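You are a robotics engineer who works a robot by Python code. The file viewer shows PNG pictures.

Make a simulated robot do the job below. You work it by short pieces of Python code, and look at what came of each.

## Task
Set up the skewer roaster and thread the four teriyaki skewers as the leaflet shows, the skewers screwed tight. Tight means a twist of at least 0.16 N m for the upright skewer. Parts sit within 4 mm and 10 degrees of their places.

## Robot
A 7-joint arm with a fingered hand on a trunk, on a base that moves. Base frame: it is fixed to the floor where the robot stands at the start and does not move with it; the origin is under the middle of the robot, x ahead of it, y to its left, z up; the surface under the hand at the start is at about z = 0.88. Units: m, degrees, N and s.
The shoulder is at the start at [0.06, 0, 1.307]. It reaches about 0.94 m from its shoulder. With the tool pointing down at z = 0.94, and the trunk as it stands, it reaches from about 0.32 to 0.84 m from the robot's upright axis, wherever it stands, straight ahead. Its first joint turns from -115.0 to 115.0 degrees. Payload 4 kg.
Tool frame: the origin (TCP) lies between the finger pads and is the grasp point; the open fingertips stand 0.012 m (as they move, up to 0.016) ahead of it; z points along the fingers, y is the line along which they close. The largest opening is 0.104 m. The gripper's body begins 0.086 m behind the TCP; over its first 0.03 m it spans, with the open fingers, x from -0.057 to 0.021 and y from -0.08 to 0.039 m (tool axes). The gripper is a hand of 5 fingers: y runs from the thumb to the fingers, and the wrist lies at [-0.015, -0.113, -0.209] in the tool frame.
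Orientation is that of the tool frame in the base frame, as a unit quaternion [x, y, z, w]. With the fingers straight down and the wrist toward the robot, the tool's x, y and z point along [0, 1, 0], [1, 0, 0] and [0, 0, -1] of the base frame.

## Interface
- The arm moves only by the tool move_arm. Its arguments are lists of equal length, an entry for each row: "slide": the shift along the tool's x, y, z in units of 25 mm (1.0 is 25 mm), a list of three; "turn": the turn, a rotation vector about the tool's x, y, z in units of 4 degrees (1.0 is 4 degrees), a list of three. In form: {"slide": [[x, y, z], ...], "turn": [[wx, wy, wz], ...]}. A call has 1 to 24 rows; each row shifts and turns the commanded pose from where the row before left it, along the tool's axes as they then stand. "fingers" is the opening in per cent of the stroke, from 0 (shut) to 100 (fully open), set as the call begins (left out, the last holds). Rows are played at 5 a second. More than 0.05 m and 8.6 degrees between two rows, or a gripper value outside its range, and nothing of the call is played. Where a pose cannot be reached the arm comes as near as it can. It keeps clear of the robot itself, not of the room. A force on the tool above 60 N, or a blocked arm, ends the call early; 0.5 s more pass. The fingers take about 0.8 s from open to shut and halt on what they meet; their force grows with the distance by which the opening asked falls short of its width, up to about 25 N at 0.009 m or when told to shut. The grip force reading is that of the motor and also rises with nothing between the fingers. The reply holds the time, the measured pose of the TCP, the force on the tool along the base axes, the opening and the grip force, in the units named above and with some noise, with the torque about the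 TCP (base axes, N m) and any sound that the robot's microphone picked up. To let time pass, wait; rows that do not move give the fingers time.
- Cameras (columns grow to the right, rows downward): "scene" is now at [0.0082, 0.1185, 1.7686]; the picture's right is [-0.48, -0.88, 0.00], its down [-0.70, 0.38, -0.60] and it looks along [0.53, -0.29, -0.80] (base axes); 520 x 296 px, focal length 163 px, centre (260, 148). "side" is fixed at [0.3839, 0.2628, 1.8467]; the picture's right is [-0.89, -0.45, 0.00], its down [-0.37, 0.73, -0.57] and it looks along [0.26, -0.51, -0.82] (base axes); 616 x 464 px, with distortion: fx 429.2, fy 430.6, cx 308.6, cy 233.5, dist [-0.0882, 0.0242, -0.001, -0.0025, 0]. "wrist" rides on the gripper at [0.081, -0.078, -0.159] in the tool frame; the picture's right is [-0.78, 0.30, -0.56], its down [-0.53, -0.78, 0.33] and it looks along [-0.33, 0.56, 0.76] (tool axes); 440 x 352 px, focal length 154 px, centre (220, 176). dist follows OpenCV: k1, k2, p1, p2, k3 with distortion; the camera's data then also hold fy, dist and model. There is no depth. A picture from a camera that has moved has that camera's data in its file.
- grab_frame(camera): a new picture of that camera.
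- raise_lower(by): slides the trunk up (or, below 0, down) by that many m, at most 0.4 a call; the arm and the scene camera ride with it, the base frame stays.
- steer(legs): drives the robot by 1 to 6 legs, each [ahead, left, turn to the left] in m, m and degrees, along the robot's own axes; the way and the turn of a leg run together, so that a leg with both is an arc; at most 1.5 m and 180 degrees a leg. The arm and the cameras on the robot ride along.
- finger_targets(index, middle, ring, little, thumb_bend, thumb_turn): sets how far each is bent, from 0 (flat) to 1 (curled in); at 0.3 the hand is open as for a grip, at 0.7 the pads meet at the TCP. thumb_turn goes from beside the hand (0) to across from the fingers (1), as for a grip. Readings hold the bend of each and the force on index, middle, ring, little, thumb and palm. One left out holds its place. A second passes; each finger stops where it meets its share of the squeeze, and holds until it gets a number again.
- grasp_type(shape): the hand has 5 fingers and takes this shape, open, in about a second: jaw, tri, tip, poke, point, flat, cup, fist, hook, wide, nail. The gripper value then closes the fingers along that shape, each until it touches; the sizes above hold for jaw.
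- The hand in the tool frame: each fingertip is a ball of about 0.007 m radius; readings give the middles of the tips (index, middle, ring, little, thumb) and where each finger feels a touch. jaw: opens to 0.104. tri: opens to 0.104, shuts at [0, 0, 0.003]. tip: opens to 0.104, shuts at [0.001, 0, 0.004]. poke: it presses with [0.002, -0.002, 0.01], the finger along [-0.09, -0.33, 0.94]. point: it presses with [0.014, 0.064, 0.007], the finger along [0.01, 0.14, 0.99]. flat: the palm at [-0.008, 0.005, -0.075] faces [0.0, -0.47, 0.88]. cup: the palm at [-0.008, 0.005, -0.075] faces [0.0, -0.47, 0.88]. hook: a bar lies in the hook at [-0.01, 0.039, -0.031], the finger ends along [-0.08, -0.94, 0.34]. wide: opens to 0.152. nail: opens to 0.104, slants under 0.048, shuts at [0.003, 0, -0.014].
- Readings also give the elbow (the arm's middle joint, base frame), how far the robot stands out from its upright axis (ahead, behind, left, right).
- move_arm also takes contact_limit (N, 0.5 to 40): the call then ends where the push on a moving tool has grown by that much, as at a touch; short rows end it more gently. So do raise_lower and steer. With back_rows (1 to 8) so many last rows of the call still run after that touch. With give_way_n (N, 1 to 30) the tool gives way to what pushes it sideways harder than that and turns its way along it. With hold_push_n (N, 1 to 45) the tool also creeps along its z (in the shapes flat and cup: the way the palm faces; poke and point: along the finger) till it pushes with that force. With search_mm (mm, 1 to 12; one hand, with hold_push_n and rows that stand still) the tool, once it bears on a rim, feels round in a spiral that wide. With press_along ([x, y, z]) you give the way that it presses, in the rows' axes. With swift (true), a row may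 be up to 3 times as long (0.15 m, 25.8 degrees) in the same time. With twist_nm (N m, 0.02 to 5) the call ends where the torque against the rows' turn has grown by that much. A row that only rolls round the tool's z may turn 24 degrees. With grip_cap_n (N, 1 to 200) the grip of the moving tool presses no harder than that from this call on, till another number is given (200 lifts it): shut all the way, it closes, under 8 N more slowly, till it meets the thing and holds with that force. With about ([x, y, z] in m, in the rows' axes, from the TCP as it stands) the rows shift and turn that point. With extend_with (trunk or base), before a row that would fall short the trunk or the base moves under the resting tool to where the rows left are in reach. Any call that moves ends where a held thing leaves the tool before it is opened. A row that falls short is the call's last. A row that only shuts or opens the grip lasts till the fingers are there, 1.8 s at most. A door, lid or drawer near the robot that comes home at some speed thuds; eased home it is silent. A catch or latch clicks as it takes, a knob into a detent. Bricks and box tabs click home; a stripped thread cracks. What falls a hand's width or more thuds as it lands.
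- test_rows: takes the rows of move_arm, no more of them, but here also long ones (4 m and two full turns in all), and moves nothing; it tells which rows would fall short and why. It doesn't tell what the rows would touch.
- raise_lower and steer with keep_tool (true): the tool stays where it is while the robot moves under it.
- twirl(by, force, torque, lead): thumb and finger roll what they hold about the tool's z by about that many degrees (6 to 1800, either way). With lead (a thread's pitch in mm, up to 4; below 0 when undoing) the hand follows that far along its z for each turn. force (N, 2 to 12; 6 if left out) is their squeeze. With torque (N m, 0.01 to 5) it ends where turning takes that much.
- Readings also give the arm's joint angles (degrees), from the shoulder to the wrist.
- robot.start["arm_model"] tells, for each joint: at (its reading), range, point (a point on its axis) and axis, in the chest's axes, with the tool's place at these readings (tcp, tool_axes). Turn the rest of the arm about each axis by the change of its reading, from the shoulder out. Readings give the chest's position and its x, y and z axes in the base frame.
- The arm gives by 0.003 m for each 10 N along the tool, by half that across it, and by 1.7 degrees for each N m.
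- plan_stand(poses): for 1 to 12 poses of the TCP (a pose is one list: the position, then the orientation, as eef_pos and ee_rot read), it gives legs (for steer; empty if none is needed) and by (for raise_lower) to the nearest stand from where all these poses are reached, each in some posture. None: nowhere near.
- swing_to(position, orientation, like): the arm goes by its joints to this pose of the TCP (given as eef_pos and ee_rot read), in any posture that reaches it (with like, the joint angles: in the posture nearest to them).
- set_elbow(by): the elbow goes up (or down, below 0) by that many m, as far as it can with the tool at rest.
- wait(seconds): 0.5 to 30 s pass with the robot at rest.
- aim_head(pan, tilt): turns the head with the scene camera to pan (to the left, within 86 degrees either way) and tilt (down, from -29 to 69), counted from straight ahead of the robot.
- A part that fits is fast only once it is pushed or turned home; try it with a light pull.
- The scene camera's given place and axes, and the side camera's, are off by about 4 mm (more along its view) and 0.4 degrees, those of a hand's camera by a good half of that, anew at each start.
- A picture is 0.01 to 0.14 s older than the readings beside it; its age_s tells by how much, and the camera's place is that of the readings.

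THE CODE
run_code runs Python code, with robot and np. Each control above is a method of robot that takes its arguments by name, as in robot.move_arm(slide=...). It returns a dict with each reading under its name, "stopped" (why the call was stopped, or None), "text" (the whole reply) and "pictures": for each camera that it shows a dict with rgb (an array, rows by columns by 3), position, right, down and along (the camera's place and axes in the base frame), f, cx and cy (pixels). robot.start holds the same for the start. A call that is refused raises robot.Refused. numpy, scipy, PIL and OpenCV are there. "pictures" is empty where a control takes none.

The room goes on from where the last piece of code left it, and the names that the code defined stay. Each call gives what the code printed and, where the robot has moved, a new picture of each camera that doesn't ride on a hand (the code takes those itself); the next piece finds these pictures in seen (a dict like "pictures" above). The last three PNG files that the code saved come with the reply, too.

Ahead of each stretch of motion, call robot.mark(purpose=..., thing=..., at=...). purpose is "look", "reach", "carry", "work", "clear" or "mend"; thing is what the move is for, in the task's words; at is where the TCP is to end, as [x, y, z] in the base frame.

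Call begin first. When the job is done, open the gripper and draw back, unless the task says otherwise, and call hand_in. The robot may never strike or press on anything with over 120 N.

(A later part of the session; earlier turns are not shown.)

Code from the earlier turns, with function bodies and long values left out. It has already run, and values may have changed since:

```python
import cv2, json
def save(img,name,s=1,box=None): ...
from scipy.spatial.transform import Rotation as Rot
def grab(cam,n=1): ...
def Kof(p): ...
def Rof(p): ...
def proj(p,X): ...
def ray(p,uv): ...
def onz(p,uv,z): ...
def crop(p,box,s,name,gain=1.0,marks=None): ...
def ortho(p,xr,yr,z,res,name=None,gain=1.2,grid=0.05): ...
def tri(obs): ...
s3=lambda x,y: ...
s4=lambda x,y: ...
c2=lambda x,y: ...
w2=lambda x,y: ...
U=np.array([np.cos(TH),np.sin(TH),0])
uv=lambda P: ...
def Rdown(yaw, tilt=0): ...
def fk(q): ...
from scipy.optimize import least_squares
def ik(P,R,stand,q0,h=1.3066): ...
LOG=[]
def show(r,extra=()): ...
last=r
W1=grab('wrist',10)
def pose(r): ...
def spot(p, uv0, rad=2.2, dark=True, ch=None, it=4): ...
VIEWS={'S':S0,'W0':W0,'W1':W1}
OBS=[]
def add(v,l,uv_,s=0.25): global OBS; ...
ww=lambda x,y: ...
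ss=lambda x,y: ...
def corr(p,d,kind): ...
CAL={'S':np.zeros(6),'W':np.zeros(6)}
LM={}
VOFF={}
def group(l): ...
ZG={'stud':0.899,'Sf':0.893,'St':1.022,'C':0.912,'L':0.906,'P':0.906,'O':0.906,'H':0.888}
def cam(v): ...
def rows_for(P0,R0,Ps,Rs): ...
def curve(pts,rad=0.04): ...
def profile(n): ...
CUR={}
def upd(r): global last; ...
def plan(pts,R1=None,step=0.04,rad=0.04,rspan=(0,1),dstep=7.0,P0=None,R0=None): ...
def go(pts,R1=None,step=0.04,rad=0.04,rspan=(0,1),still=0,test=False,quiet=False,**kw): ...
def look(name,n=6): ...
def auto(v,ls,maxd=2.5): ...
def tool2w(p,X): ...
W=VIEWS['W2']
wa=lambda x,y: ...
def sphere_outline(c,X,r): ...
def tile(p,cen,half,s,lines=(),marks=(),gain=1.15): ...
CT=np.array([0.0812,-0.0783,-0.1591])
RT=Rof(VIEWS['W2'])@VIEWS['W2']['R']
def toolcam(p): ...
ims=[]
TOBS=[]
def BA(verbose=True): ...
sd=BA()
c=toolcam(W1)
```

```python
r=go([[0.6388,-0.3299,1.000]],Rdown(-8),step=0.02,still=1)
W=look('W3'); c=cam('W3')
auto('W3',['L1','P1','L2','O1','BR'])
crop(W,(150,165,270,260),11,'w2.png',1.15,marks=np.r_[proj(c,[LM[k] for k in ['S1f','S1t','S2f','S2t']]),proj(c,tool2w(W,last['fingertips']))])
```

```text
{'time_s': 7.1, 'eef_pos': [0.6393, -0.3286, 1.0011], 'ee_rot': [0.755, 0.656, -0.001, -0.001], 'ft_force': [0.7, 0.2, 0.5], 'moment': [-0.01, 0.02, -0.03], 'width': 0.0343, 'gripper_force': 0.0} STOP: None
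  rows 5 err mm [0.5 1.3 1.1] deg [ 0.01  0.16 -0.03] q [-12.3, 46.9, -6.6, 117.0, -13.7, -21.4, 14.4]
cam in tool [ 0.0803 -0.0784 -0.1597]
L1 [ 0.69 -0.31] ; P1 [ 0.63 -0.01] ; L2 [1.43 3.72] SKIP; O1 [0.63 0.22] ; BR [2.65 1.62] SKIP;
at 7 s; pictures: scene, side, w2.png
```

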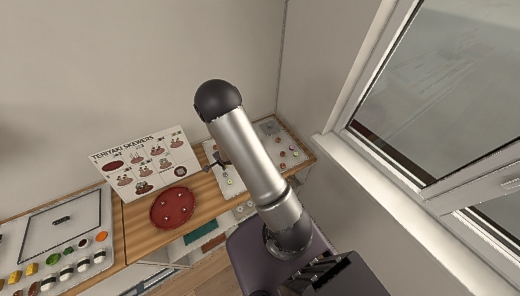

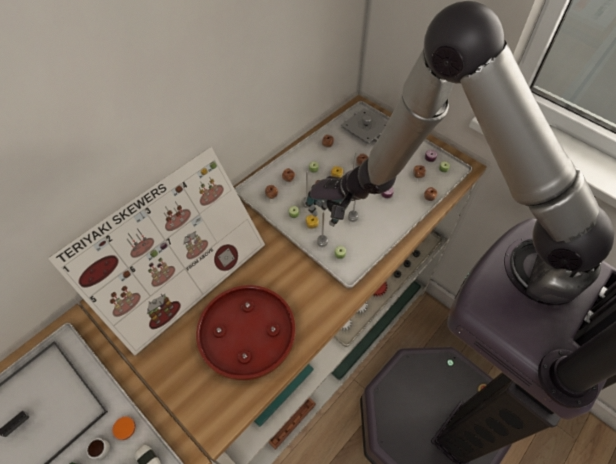

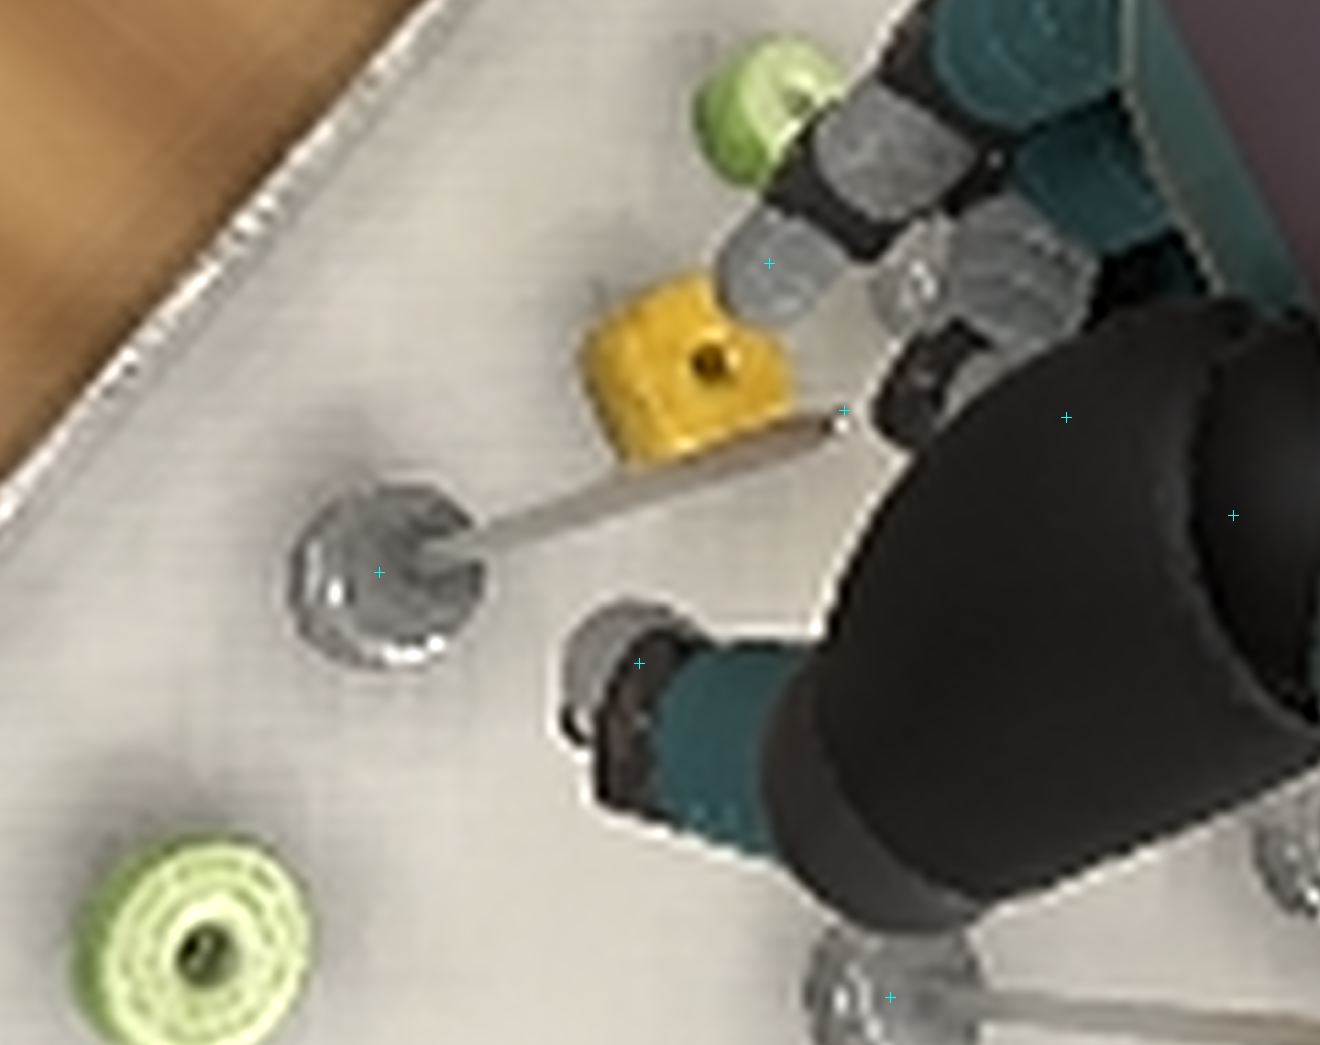

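```python
wb=lambda x,y:(150+x/11,165+y/11)
add('W3','S1f',wb(387,576),0.3); add('W3','S1t',wb(848,418),0.5)
sd=BA(False)
X=CUR['R'].T@((LM['S1f']+LM['S1t'])/2-CUR['P']); print(X,VOFF)
d=[X[0]/0.025,X[1]/0.025,0]
r=upd(robot.move_arm(slide=[d,[0,0,0],[0,0,0],[0,0,0]],turn=[[0,0,0]]*4,fingers=0)); print(r['text'])
W=look('W4'); c=cam('W4')
crop(W,(150,165,270,260),11,'w2.png',1.15,marks=np.r_[proj(c,[LM[k] for k in ['S1f','S1t','S2f','S2t']]),proj(c,tool2w(W,last['fingertips']))])
```

```text
[-0.0021 -0.0004  0.0425] {'W0': array([ 0.0003, -0.0006, -0.    ]), 'W1': array([ 0.0002,  0.0003, -0.0002]), 'W2': array([-0.0001, -0.0008,  0.0006]), 'W3': array([-0.0001,  0.0004, -0.0002])}
time_s: 8.6
eef_pos: [0.6378, -0.3311, 1.0009]
ee_rot: [0.755, 0.656, -0.001, -0.001]
ft_force: [0.0, 0.5, 1.4]
mean force: [-0.1, -0.22, 0.05]
moment: [0.03, 0.02, 0.03]
width: 0.0
gripper_force: 11.3
shape: tip
bend: [0.66, 0.93, 0.95, 0.96, 0.7, 1.0]
finger forces: [1.7, 0.1, 0.1, 0.0, 1.5, 0.0]
fingertips: [[0.0027, 0.0078, 0.0057], [-0.0095, -0.0031, -0.0471], [-0.0246, -0.007, -0.0546], [-0.0375, -0.0079, -0.0613], [-0.0001, -0.0094, 0.004]]
touch: [[-0.0009, 0.0032, 0.0046], -, -, -, [-0.0016, -0.0022, 0.004]]
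joint angles: [-11.9, 47.0, -6.5, 117.0, -14.1, -21.7, 14.3]
elbow: [0.4302, -0.2864, 1.5461]
joints allow a turn about the tool's z of: [210.0, -30.0]
trunk travel left (down, up): [-0.887, 0.103]
robot x, y, heading: [0.1177, -0.2421, -17.5]
stands out: [0.567, 0.276, 0.276, 0.276]
chest position: [0.1215, -0.2416, 1.3078]
chest axes: [[0.9535, -0.3014, -0.0015], [0.3014, 0.9535, -0.0009], [0.0017, 0.0004, 1.0]]
head pan, tilt: [-28.9, 52.8]
cam in tool [ 0.081  -0.0801 -0.1588]
at 9 s; pictures: scene, side, w2.png
```

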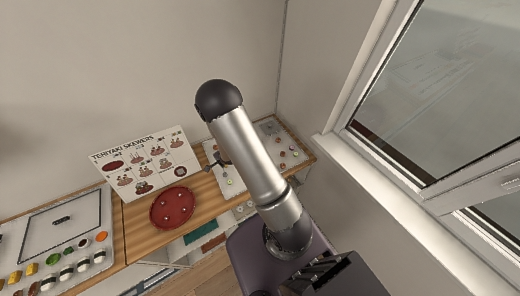

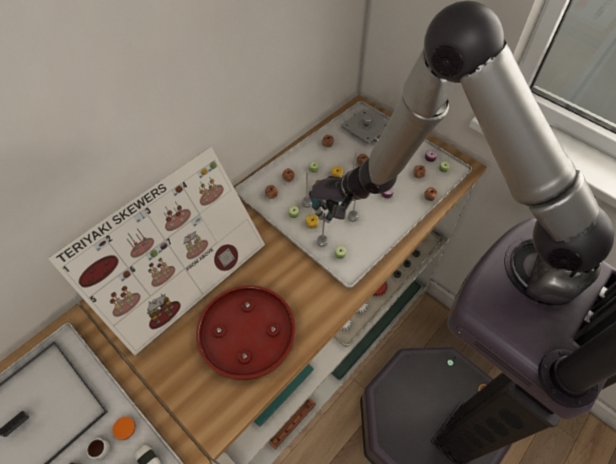

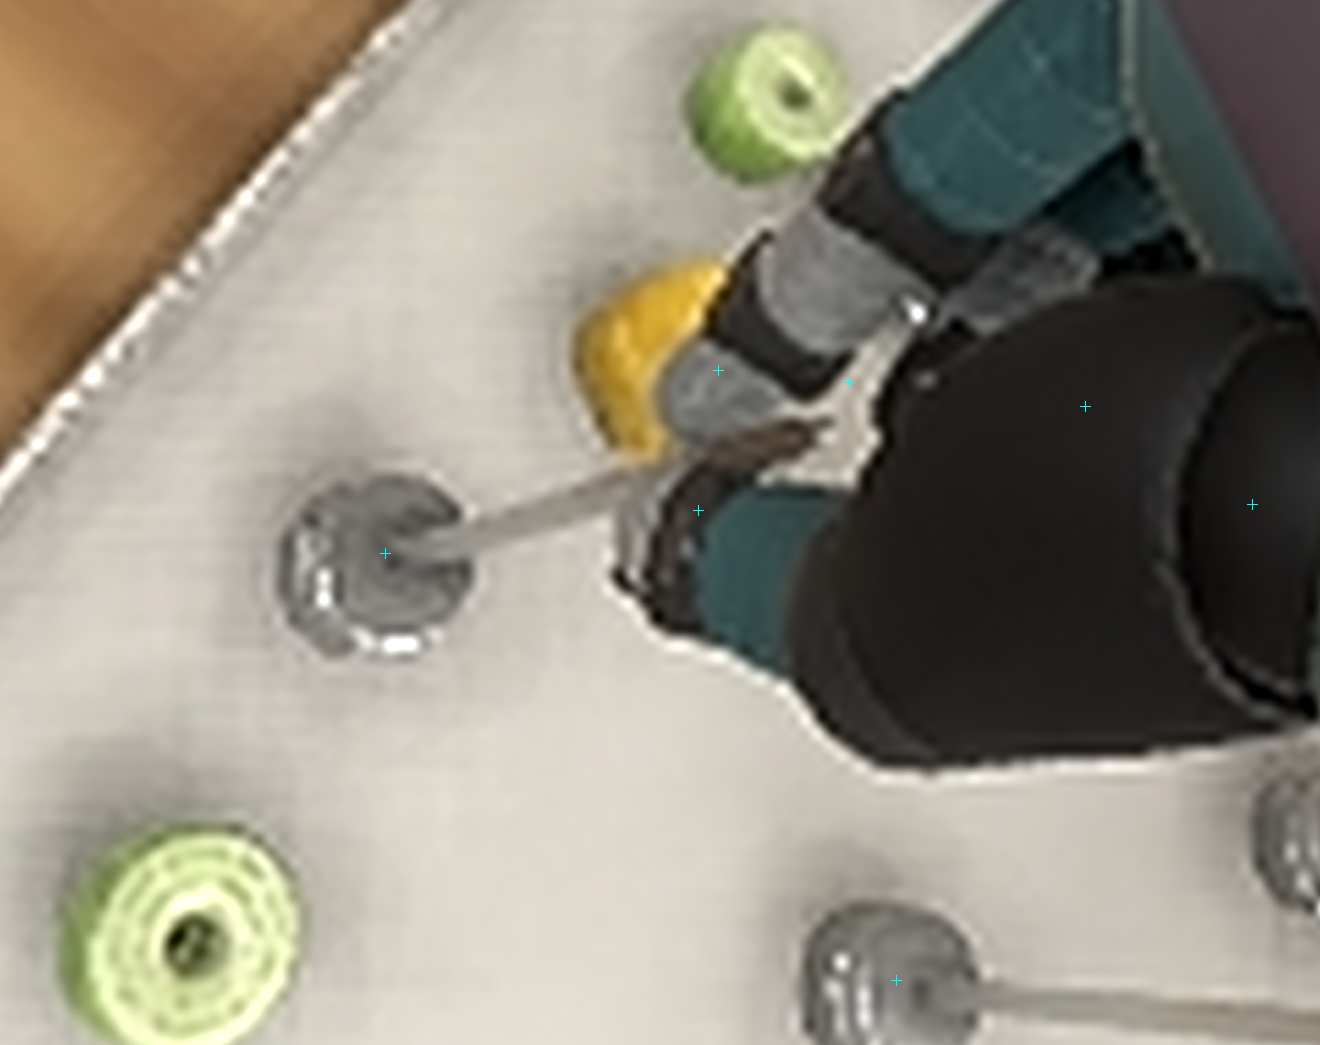

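```python
r=upd(robot.wait(seconds=0.5)); show(r,['finger forces','fingertips','touch','bend'])
p=grab('wrist',4); print(CUR['R'].T@(p['position']-CUR['P']))
crop(p,(150,165,270,260),11,'w2.png',1.15)
```

```text
{'time_s': 9.1, 'eef_pos': [0.6376, -0.331, 1.0006], 'ee_rot': [0.755, 0.656, -0.001, -0.001], 'ft_force': [0.3, -0.1, 0.3], 'moment': [-0.03, -0.01, -0.02], 'width': 0.0, 'gripper_force': 13.3, 'finger forces': [0.0, 0.1, 0.0, 0.0, 0.0, 0.0], 'fingertips': [[0.0035, -0.0004, 0.0021], [-0.0088, -0.0045, -0.0508], [-0.0245, -0.0071, -0.0593], [-0.0363, -0.0084, -0.0647], [-0.0042, -0.002, 0.0009]], 'touch': None, 'bend': [0.72, 0.95, 0.97, 0.99, 0.72, 1.0]} STOP: None
[ 0.081  -0.0801 -0.1589]
at 9 s; pictures: scene, side, w2.png
```

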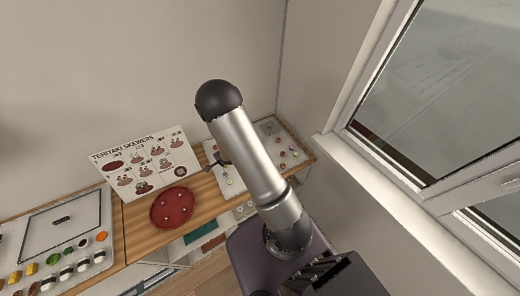

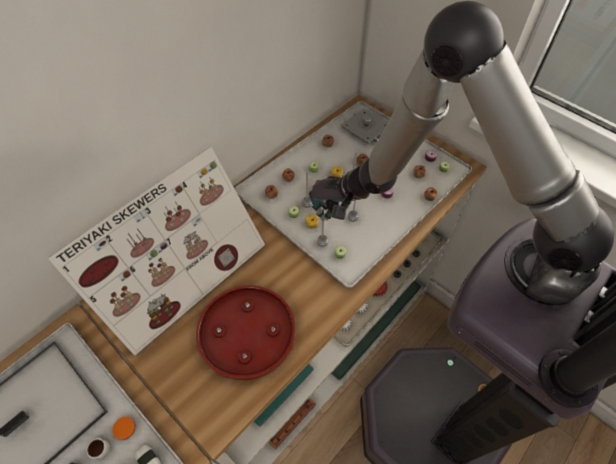

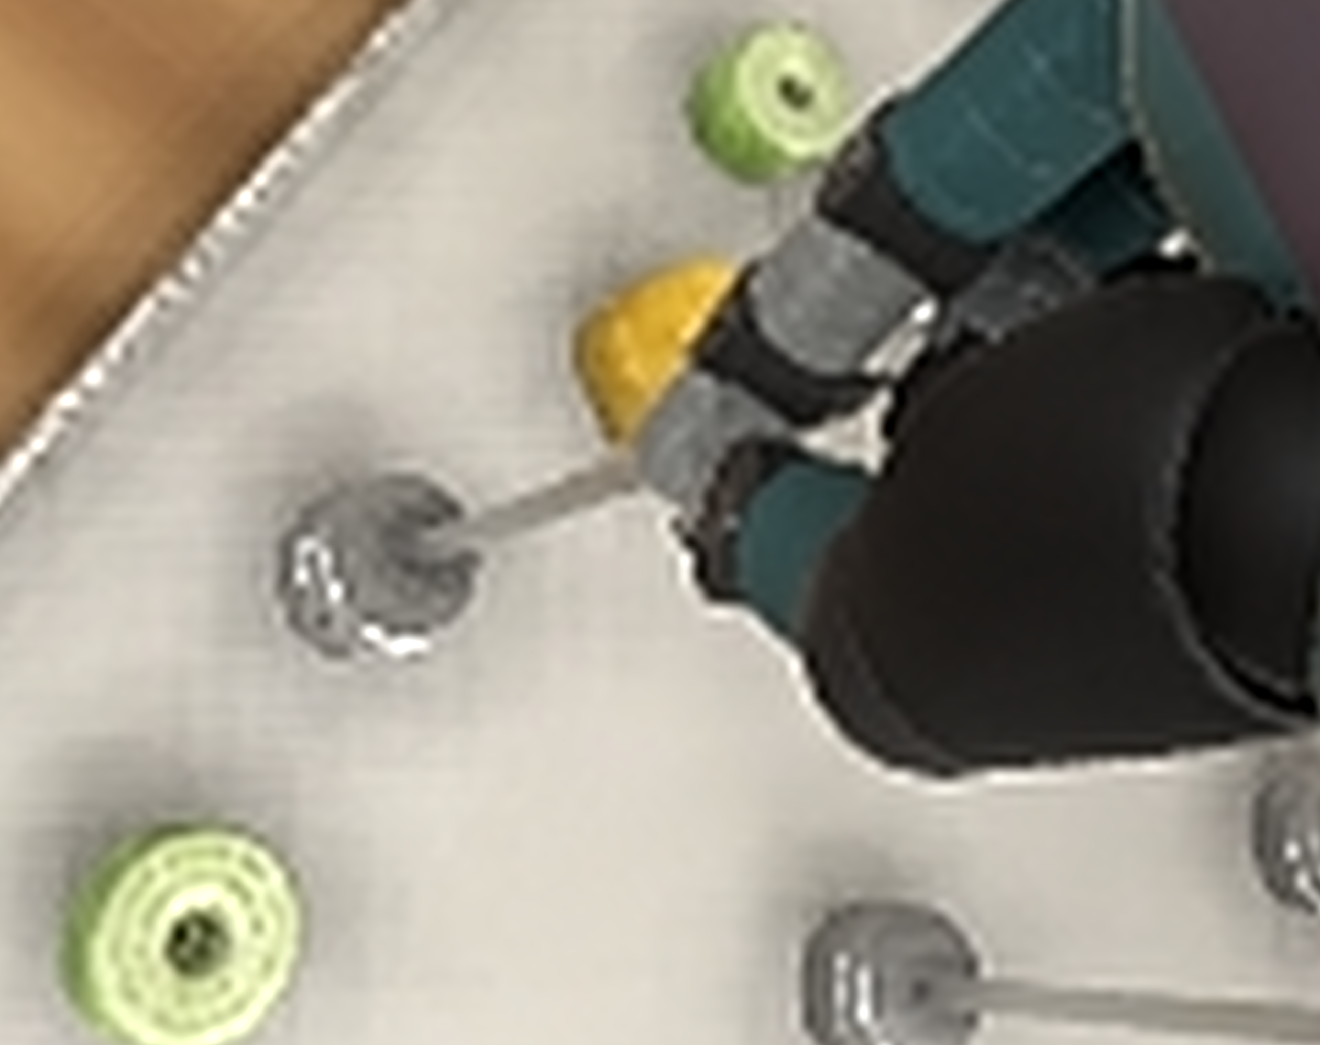

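```python
robot.mark(purpose='mend',thing='skewer',at=[0.6376,-0.334,1.000])
r=upd(robot.move_arm(slide=[[0,0,0]]*4,turn=[[0,0,0]]*4,fingers=18)); show(r,['finger forces','fingertips','touch','bend'])
def look(name,n=6):
    p=grab('wrist',n); p['P'],p['R']=CUR['P'].copy(),CUR['R'].copy(); p['given']={k:p[k].copy() for k in('position','right','down','along')}
    p['ft']=last['fingertips']; VIEWS[name]=p
    print('cam in tool',p['R'].T@(p['position']-p['P']),np.degrees(Rot.from_matrix((Rof(p)@p['R']).T@RT).as_rotvec()).round(2)); return p
W=look('W5'); c=cam('W5')
crop(W,(150,165,270,260),11,'w2.png',1.15,marks=np.r_[proj(c,[LM[k] for k in ['S1f','S1t','S2f','S2t']]),proj(c,tool2w(W,last['fingertips']))])
for k in ['W1','W2','W3','W4','W5']:
    p=VIEWS[k]; print(k,p['P'],p['position'],p['R'].T@(p['position']-p['P']),np.degrees(Rot.from_matrix((Rof(p)@p['R']).T@RT).as_rotvec()).round(2))
```

```text
{'time_s': 10.6, 'eef_pos': [0.6377, -0.3311, 1.0007], 'ee_rot': [0.755, 0.656, -0.001, -0.001], 'ft_force': [-0.1, 0.5, -0.1], 'moment': [0.0, 0.02, -0.02], 'width': 0.0205, 'gripper_force': 0.1, 'finger forces': [0.1, 0.0, 0.1, 0.1, 0.0, 0.0], 'fingertips': [[0.0004, 0.0157, 0.0033], [-0.0074, -0.0037, -0.0475], [-0.0242, -0.0068, -0.056], [-0.0354, -0.0092, -0.0622], [0.0005, -0.017, 0.0025]], 'touch': None, 'bend': [0.62, 0.93, 0.95, 0.96, 0.62, 1.0]} STOP: None
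cam in tool [ 0.081  -0.0801 -0.1588] [ 0.12 -0.02  0.03]
W1 [ 0.7121 -0.2988  1.1722] [ 0.66   -0.1969  1.3327] [ 0.0809 -0.0808 -0.1606] [0.08 0.   0.12]
W2 [ 0.635  -0.331   1.0529] [ 0.5689 -0.2391  1.2122] [ 0.0817 -0.0787 -0.1591] [-0.  0.  0.]
W3 [ 0.6393 -0.3286  1.0011] [ 0.5733 -0.2382  1.161 ] [ 0.0803 -0.0784 -0.1597] [ 0.09 -0.09  0.13]
W4 [ 0.6378 -0.3311  1.0009] [ 0.5702 -0.2397  1.1599] [ 0.081  -0.0801 -0.1588] [ 0.09 -0.02  0.03]
W5 [ 0.6377 -0.3311  1.0007] [ 0.5701 -0.2397  1.1597] [ 0.081  -0.0801 -0.1588] [ 0.12 -0.02  0.03]
at 11 s; pictures: scene, side, w2.png
```

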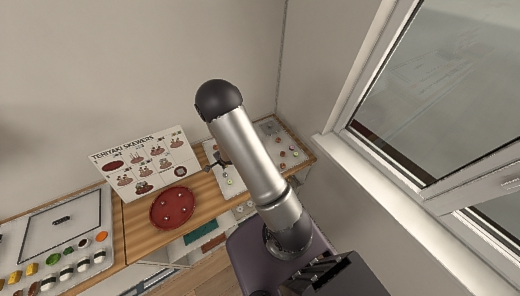

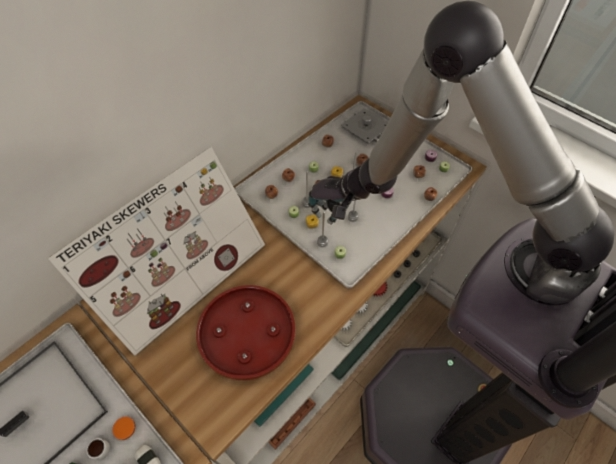

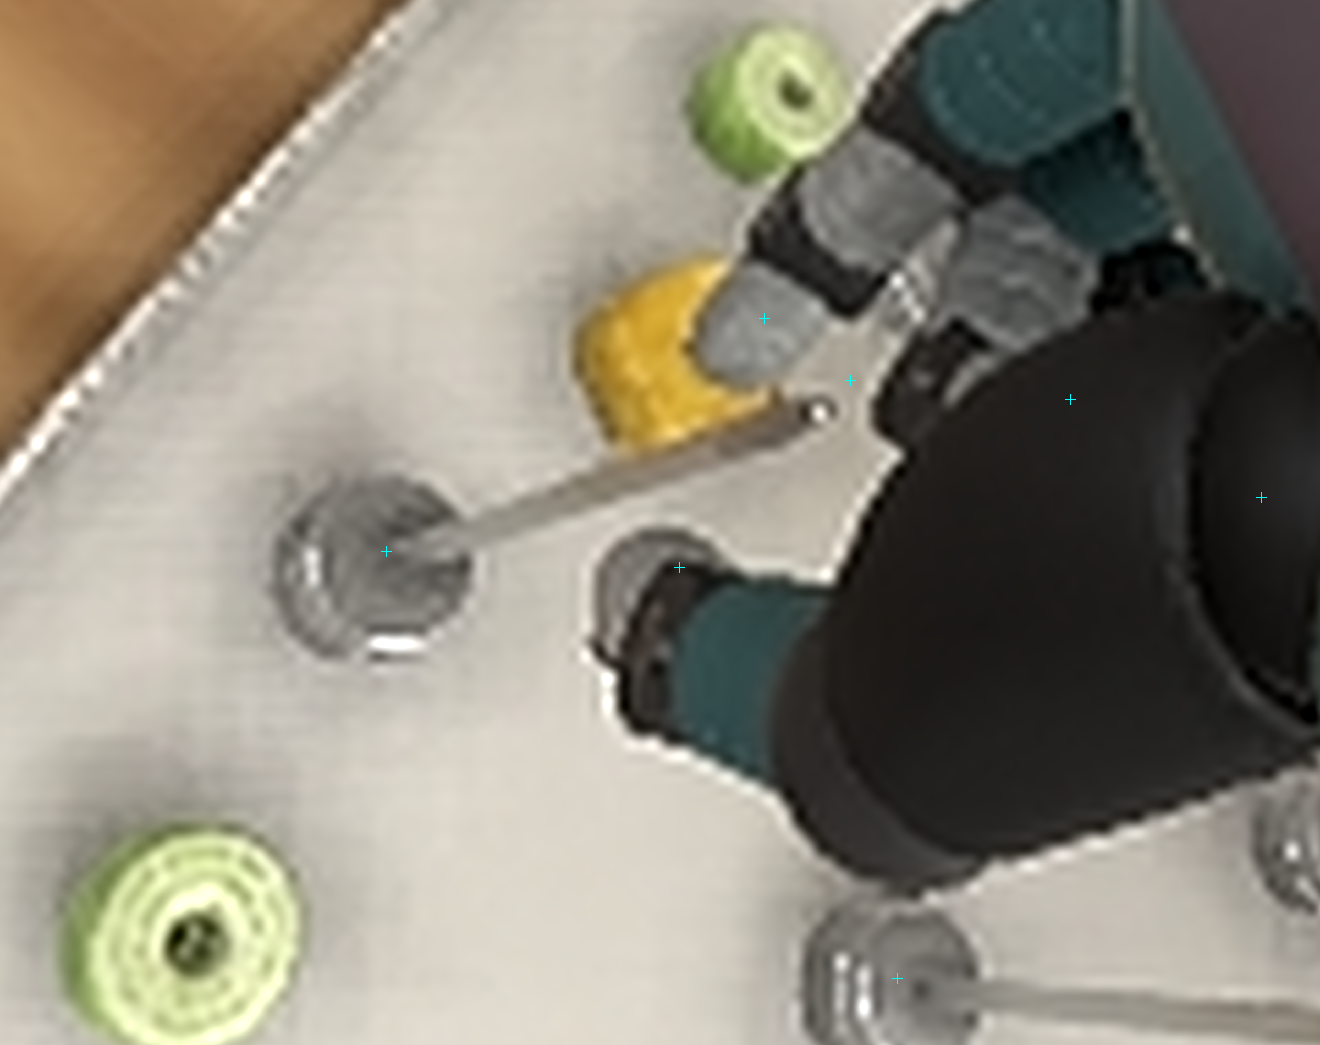

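```python
auto('W5',['L1','L2','O1'],4); 
add('W3','BR',spot(VIEWS['W3'],proj(cam('W3'),LM['BR'])[0]+[2,1],5,False,1),1.0)
for k in ['W1','W2','W3','W4']:
    p=VIEWS[k]; p.setdefault('given',{q:p[q].copy() for q in('position','right','down','along')})
def setmode(p,mode):
    if mode=='given':
        for q in p['given']: p[q]=p['given'][q].copy()
    else:
        p['position']=p['P']+p['R']@CT
        if mode=='eef': p['right'],p['down'],p['along']=RT@p['R'].T
        else:
            for q in('right','down','along'): p[q]=p['given'][q].copy()
# dense check W3->W5 by optical flow on static areas
a,b=VIEWS['W3'],VIEWS['W5']
ga,gb=[cv2.cvtColor(p['rgb'],cv2.COLOR_RGB2GRAY) for p in(a,b)]
mask=np.zeros_like(ga); mask[:, :175]=255; mask[255:,:290]=255; mask[:130,:]=255
pts=cv2.goodFeaturesToTrack(ga,150,0.02,6,mask=mask)
q,st,er=cv2.calcOpticalFlowPyrLK(ga,gb,pts,None,winSize=(11,11),maxLevel=1)
pts=pts.reshape(-1,2)+.5; q=q.reshape(-1,2)+.5
X=onz(a,pts,0.89); m=(X[:,0]*U[0]+X[:,1]*U[1]>0.55)&(X[:,0]*U[0]+X[:,1]*U[1]<0.79)&(st.ravel()==1)
for mode in('given','eef','mix'):
    setmode(a,mode); setmode(b,mode); e=proj(b,onz(a,pts[m],0.895))-q[m]; print(mode,m.sum(),np.median(e,0),np.median(np.linalg.norm(e,axis=1)))
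for mode in('given','eef'):
    for k in ['W1','W2','W3','W4','W5']: setmode(VIEWS[k],mode)
    sd=BA(); print(mode,{k:(v*1000).round(1) for k,v in VOFF.items()})
```

```text
L1 [-1.09  1.26] ; L2 [-0.25  0.96] ; O1 [-0.52  0.84] ; 
given 32 [ 0.6851 -0.9186] 1.3335940601574319
eef 32 [-0.3465 -0.3888] 0.6850546891491245
mix 32 [-0.1144 -0.1133] 0.8560005064502572
cost 46.4 n 87
S [ 0.0029  0.0005  0.0005 -0.0014  0.0009 -0.0031] 
W [ 0.002  -0.0007 -0.0002 -0.0003  0.0016 -0.0044]  sd [0.0008 0.001  0.002  0.002  0.0023 0.0026]
{'C': 0.9077, 'H': 0.8895, 'L': 0.9032, 'O': 0.9039, 'P': 0.9028, 'Sf': 0.8935, 'St': 1.0212, 'stud': 0.8941}
given {'W0': array([ 0. ,  0.4, -0. ]), 'W1': array([ 0.2,  0.2, -0.3]), 'W2': array([-0.5, -0.8,  0.3]), 'W3': array([-0.5,  0.8, -0.3]), 'W5': array([ 1.3, -0.2,  0.4])}
cost 44.0 n 87
S [ 0.001   0.0006  0.0021 -0.0015 -0.0004 -0.0009] 
W [ 0.0025 -0.0007  0.0016  0.0038  0.0036 -0.0023]  sd [0.0008 0.001  0.0021 0.0021 0.0024 0.0027]
{'C': 0.9051, 'H': 0.8873, 'L': 0.9011, 'O': 0.9019, 'P': 0.9006, 'Sf': 0.8913, 'St': 1.0192, 'stud': 0.8916}
  out W1 L1 [-0.5391 -0.0776]
eef {'W0': array([ 1.7,  1.1, -0.5]), 'W1': array([-0.8,  0.5,  0.2]), 'W2': array([ 0.7, -0.2, -0.2]), 'W3': array([-0.3, -0.3,  0.1]), 'W5': array([ 0.2, -0. , -0.1])}
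at 11 s; pictures: none, as the robot has not moved
```

```python
def setmode(p,mode='avg'):
    p['position']=p['P']+p['R']@CT
    Rg=np.array([p['given'][q] for q in('right','down','along')]); Re=RT@p['R'].T
    p['right'],p['down'],p['along']=Rot.from_matrix([Rg,Re]).mean().as_matrix()
for k in ['W1','W2','W3','W4','W5']: setmode(VIEWS[k])
def look(name,n=6):
    p=grab('wrist',n); p['P'],p['R']=CUR['P'].copy(),CUR['R'].copy(); p['given']={k:p[k].copy() for k in('position','right','down','along')}
    p['ft']=last['fingertips']; setmode(p); VIEWS[name]=p; return p
sd=BA()
tc=toolcam(W1); zt=-(ZG['St']-1.0008)
def ontool(uv_,z): return onz(toolcam(W1),uv_,z)[0]
t4=ontool(wb(838,424),zt); t5=ontool(wb(838,404),zt); print('tip W4',t4,'tip W5',t5)
print('foot W4',ontool(wb(376,566),1.0008-ZG['Sf']),'foot W5',ontool(wb(372,569),1.0008-ZG['Sf']))
print('rod from BA',VIEWS['W5']['R'].T@(LM['S1t']-VIEWS['W5']['P']))
print('rod now by touch',np.array([-0.0023,0.0005])+0.82*(t5-t4)[:2])
ims=[tile(VIEWS[k],wb(730,440),20,16,gain=1.5) for k in('W4','W5')]; save(np.hstack(ims),'t.png')
```

```text
cost 40.3 n 87
S [ 0.0014  0.0004  0.0022 -0.0013 -0.0002 -0.0014] 
W [ 0.0025 -0.0007  0.0015  0.0033  0.0035 -0.0025]  sd [0.0008 0.001  0.002  0.0021 0.0024 0.0027]
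{'C': 0.9055, 'H': 0.8874, 'L': 0.9013, 'O': 0.9023, 'P': 0.9006, 'Sf': 0.8914, 'St': 1.0193, 'stud': 0.8917}
  out W1 L1 [-0.5022 -0.0489]
tip W4 [-0.0016 -0.0008 -0.0185] tip W5 [-0.0008  0.0012 -0.0185]
foot W4 [-0.0006  0.0014  0.1094] foot W5 [-0.0002  0.0007  0.1094]
rod from BA [-0.0007  0.0019 -0.0185]
rod now by touch [-0.0017  0.0021]
at 11 s; pictures: t.png
```

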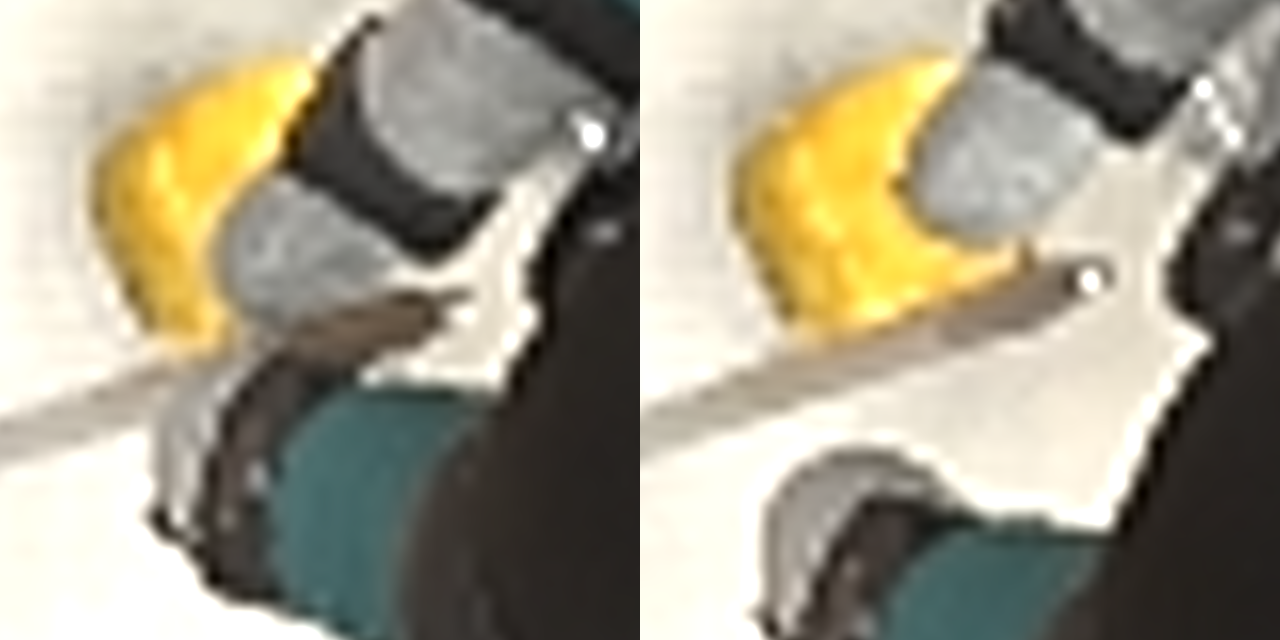

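```python
robot.mark(purpose='mend',thing='skewer',at=[0.6394,-0.333,1.0007])
r=upd(robot.move_arm(slide=[[-0.0016/.025,0.002/.025,0]]+[[0,0,0]]*6,turn=[[0,0,0]]*7,fingers=0,grip_cap_n=4)); show(r,['finger forces','fingertips','touch','bend'])
W=look('W6'); crop(W,(150,165,270,260),11,'w2.png',1.3)
```

```text
{'time_s': 12.5, 'eef_pos': [0.6398, -0.3323, 0.9996], 'ee_rot': [0.755, 0.656, -0.001, -0.001], 'ft_force': [0.8, -0.1, 0.9], 'moment': [0.0, -0.01, -0.02], 'width': 0.0011, 'gripper_force': 3.9, 'finger forces': [3.9, 0.0, 0.0, 0.0, 3.7, 0.1], 'fingertips': [[0.0013, 0.0055, 0.0043], [-0.0083, -0.0038, -0.0543], [-0.0249, -0.0068, -0.0611], [-0.0371, -0.0078, -0.0675], [0.0007, -0.0102, 0.0026]], 'touch': [[0.0009, 0.0005, 0.0056], None, None, None, [-0.0002, -0.0039, 0.0026]], 'bend': [0.68, 0.97, 0.99, 1.0, 0.68, 1.0]} STOP: None
at 13 s; pictures: scene, side, w2.png
```

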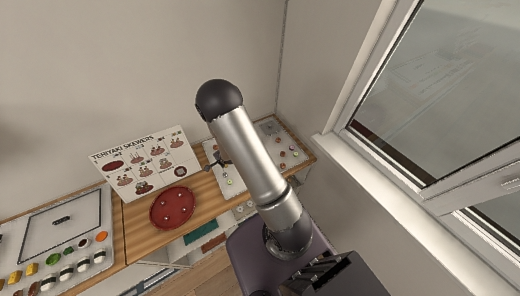

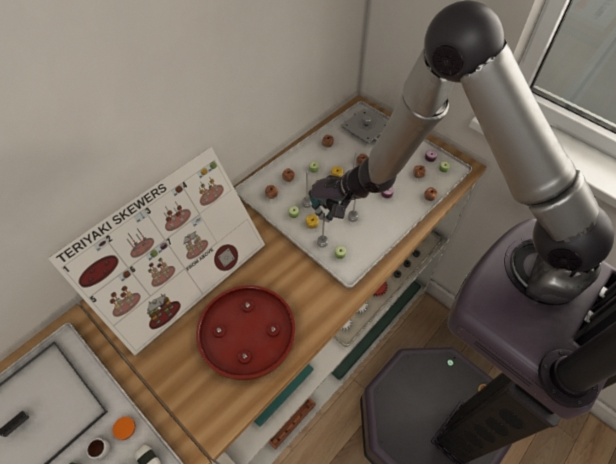

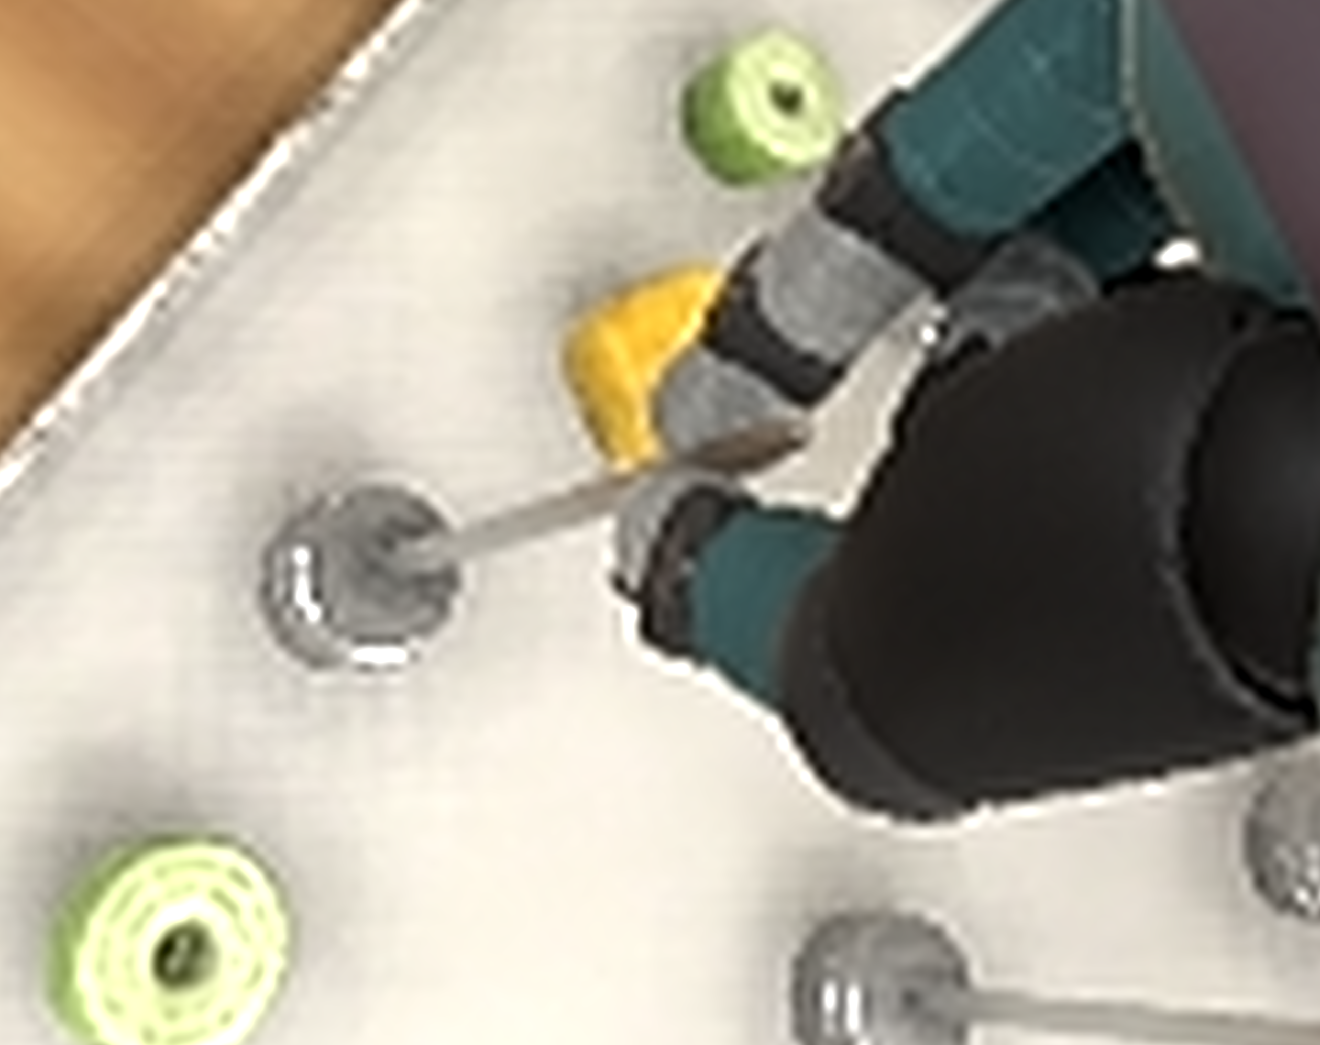

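```python
G0=dict(P=CUR['P'].copy(),touch=last['touch'])
robot.mark(purpose='carry',thing='skewer',at=[0.659,0.035,1.005])
r=go([CUR['P']+[0,0.004,0.045]],Rdown(-8),step=0.015); show(r,['finger forces','fingertips','touch'])
W=look('W7'); crop(W,(150,165,270,260),11,'w2.png',1.3)
```

```text
{'time_s': 14.2, 'eef_pos': [0.6397, -0.3281, 1.0451], 'ee_rot': [0.755, 0.656, -0.001, -0.001], 'ft_force': [0.3, -0.2, -0.3], 'moment': [0.03, 0.0, 0.02], 'width': 0.001, 'gripper_force': 3.6} STOP: None
  rows 5 err mm [-0.1  0.2  0.5] deg [ 0.01  0.16 -0.03] q [-10.9, 38.9, -4.9, 118.7, -15.5, -15.2, 14.9]
{'time_s': 14.2, 'eef_pos': [0.6397, -0.3281, 1.0451], 'ee_rot': [0.755, 0.656, -0.001, -0.001], 'ft_force': [0.3, -0.2, -0.3], 'moment': [0.03, 0.0, 0.02], 'width': 0.001, 'gripper_force': 3.6, 'finger forces': [3.5, 0.0, 0.0, 0.0, 3.5, 0.0], 'fingertips': [[0.0013, 0.0055, 0.0043], [-0.0073, -0.0042, -0.0548], [-0.0251, -0.006, -0.0623], [-0.0358, -0.007, -0.0676], [0.0007, -0.0102, 0.0026]], 'touch': [[0.0009, 0.0016, 0.0047], None, None, None, [0.0, -0.0044, 0.003]]} STOP: None
at 14 s; pictures: scene, side, w2.png
```

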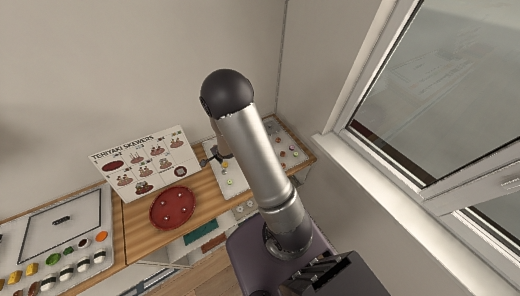

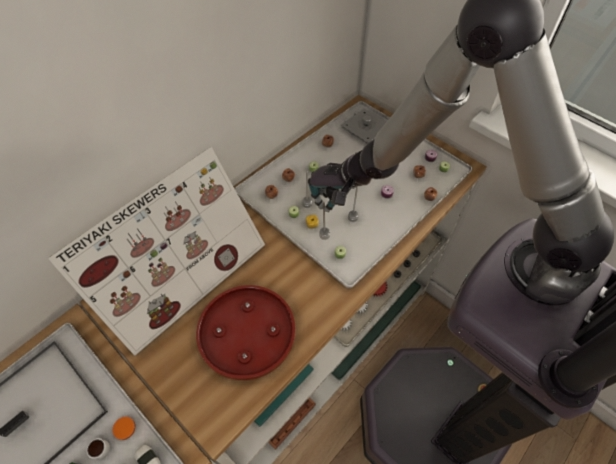

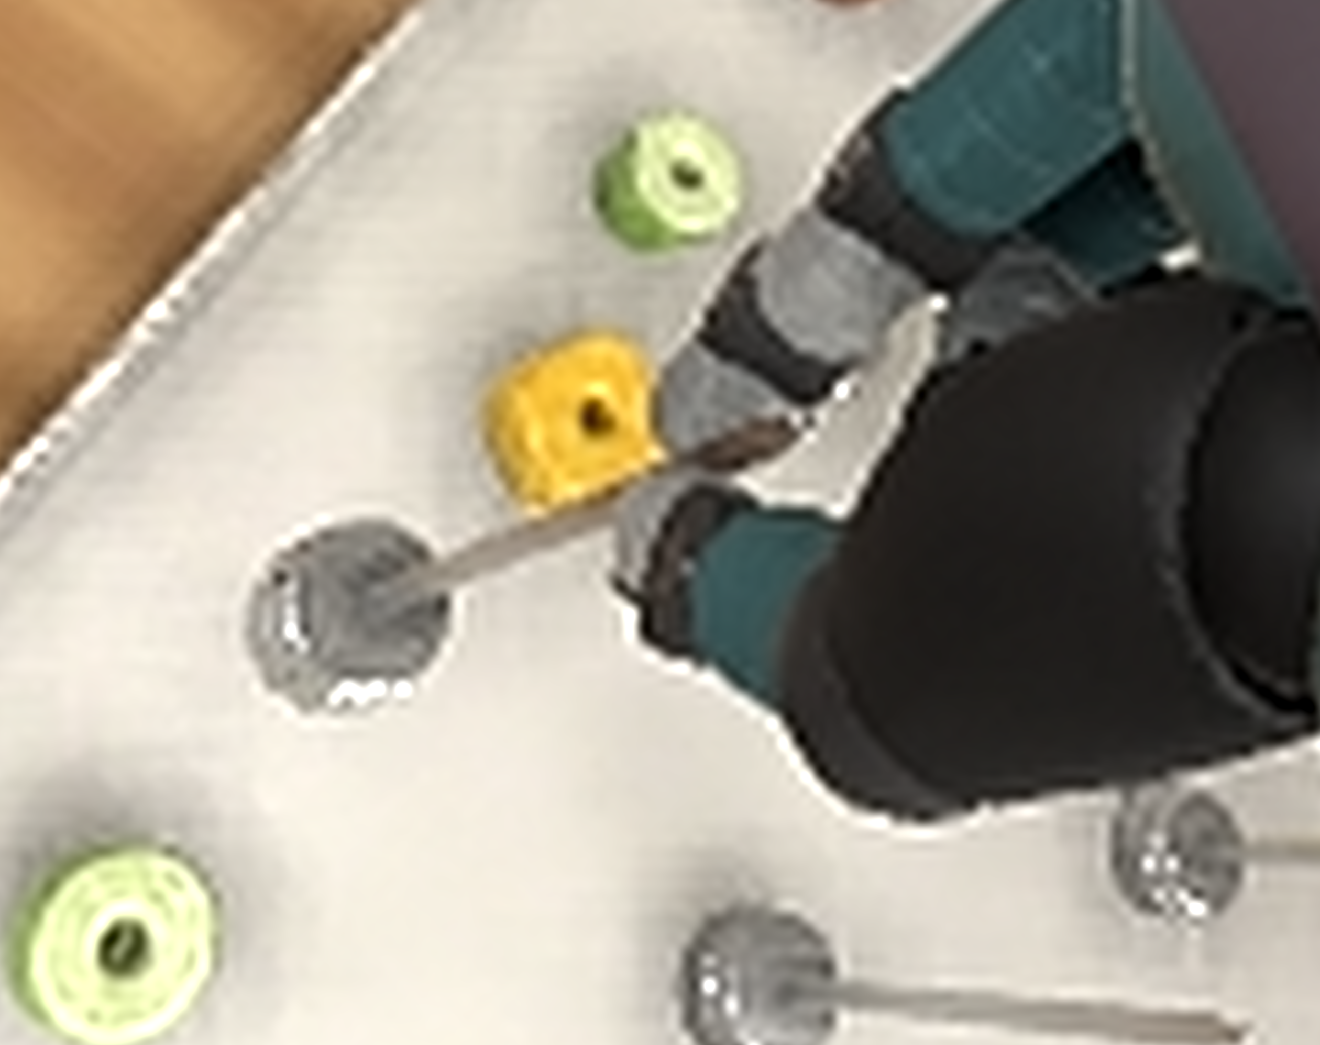

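```python
auto('W7',['L1','L2','P1','O1']); add('W7','S2f',wb(758,988),0.3); add('W7','S2t',wb(1254,1033),0.4)
foot=ontool(wb(349,616),0.9996-ZG['Sf']); print(foot)
R1=Rdown(22)
r=go([[0.648,-0.05,1.045],np.r_[LM['FL'][:2],1.030]-R1@np.r_[foot[:2],0]],R1,step=0.035,still=1); show(r,['finger forces','touch'])
W=look('W8'); save(W['rgb'],'w.png',3); c=cam('W8')
crop(W,(135,150,275,270),10,'w2.png',1.3,marks=proj(c,[LM[k] for k in ['FL','FR','BL','BR']]))
```

```text
L1 [0.2  0.11] ; L2 [-0.19  0.22] ; P1 [-0.35  0.03] ; O1 [-0.43 -0.27] ; 
[ 0.0003 -0.0078  0.1082]
{'time_s': 17.3, 'eef_pos': [0.6673, 0.036, 1.0292], 'ee_rot': [0.558, 0.83, 0.002, 0.002], 'ft_force': [0.1, 0.1, -0.9], 'moment': [0.02, 0.0, -0.02], 'width': 0.001, 'gripper_force': 3.9} STOP: None
  rows 14 err mm [-0.2  0.3 -0.8] deg [ 0.06 -0.32  0.17] q [-56.7, 50.1, -9.9, 97.8, 4.4, -4.3, 8.6]
{'time_s': 17.3, 'eef_pos': [0.6673, 0.036, 1.0292], 'ee_rot': [0.558, 0.83, 0.002, 0.002], 'ft_force': [0.1, 0.1, -0.9], 'moment': [0.02, 0.0, -0.02], 'width': 0.001, 'gripper_force': 3.9, 'finger forces': [3.3, 0.0, 0.0, 0.0, 3.4, 0.0], 'touch': [[0.0008, 0.0003, 0.0042], None, None, None, [0.0005, -0.004, 0.0032]]} STOP: None
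at 17 s; pictures: scene, side, w.png, w2.png
```

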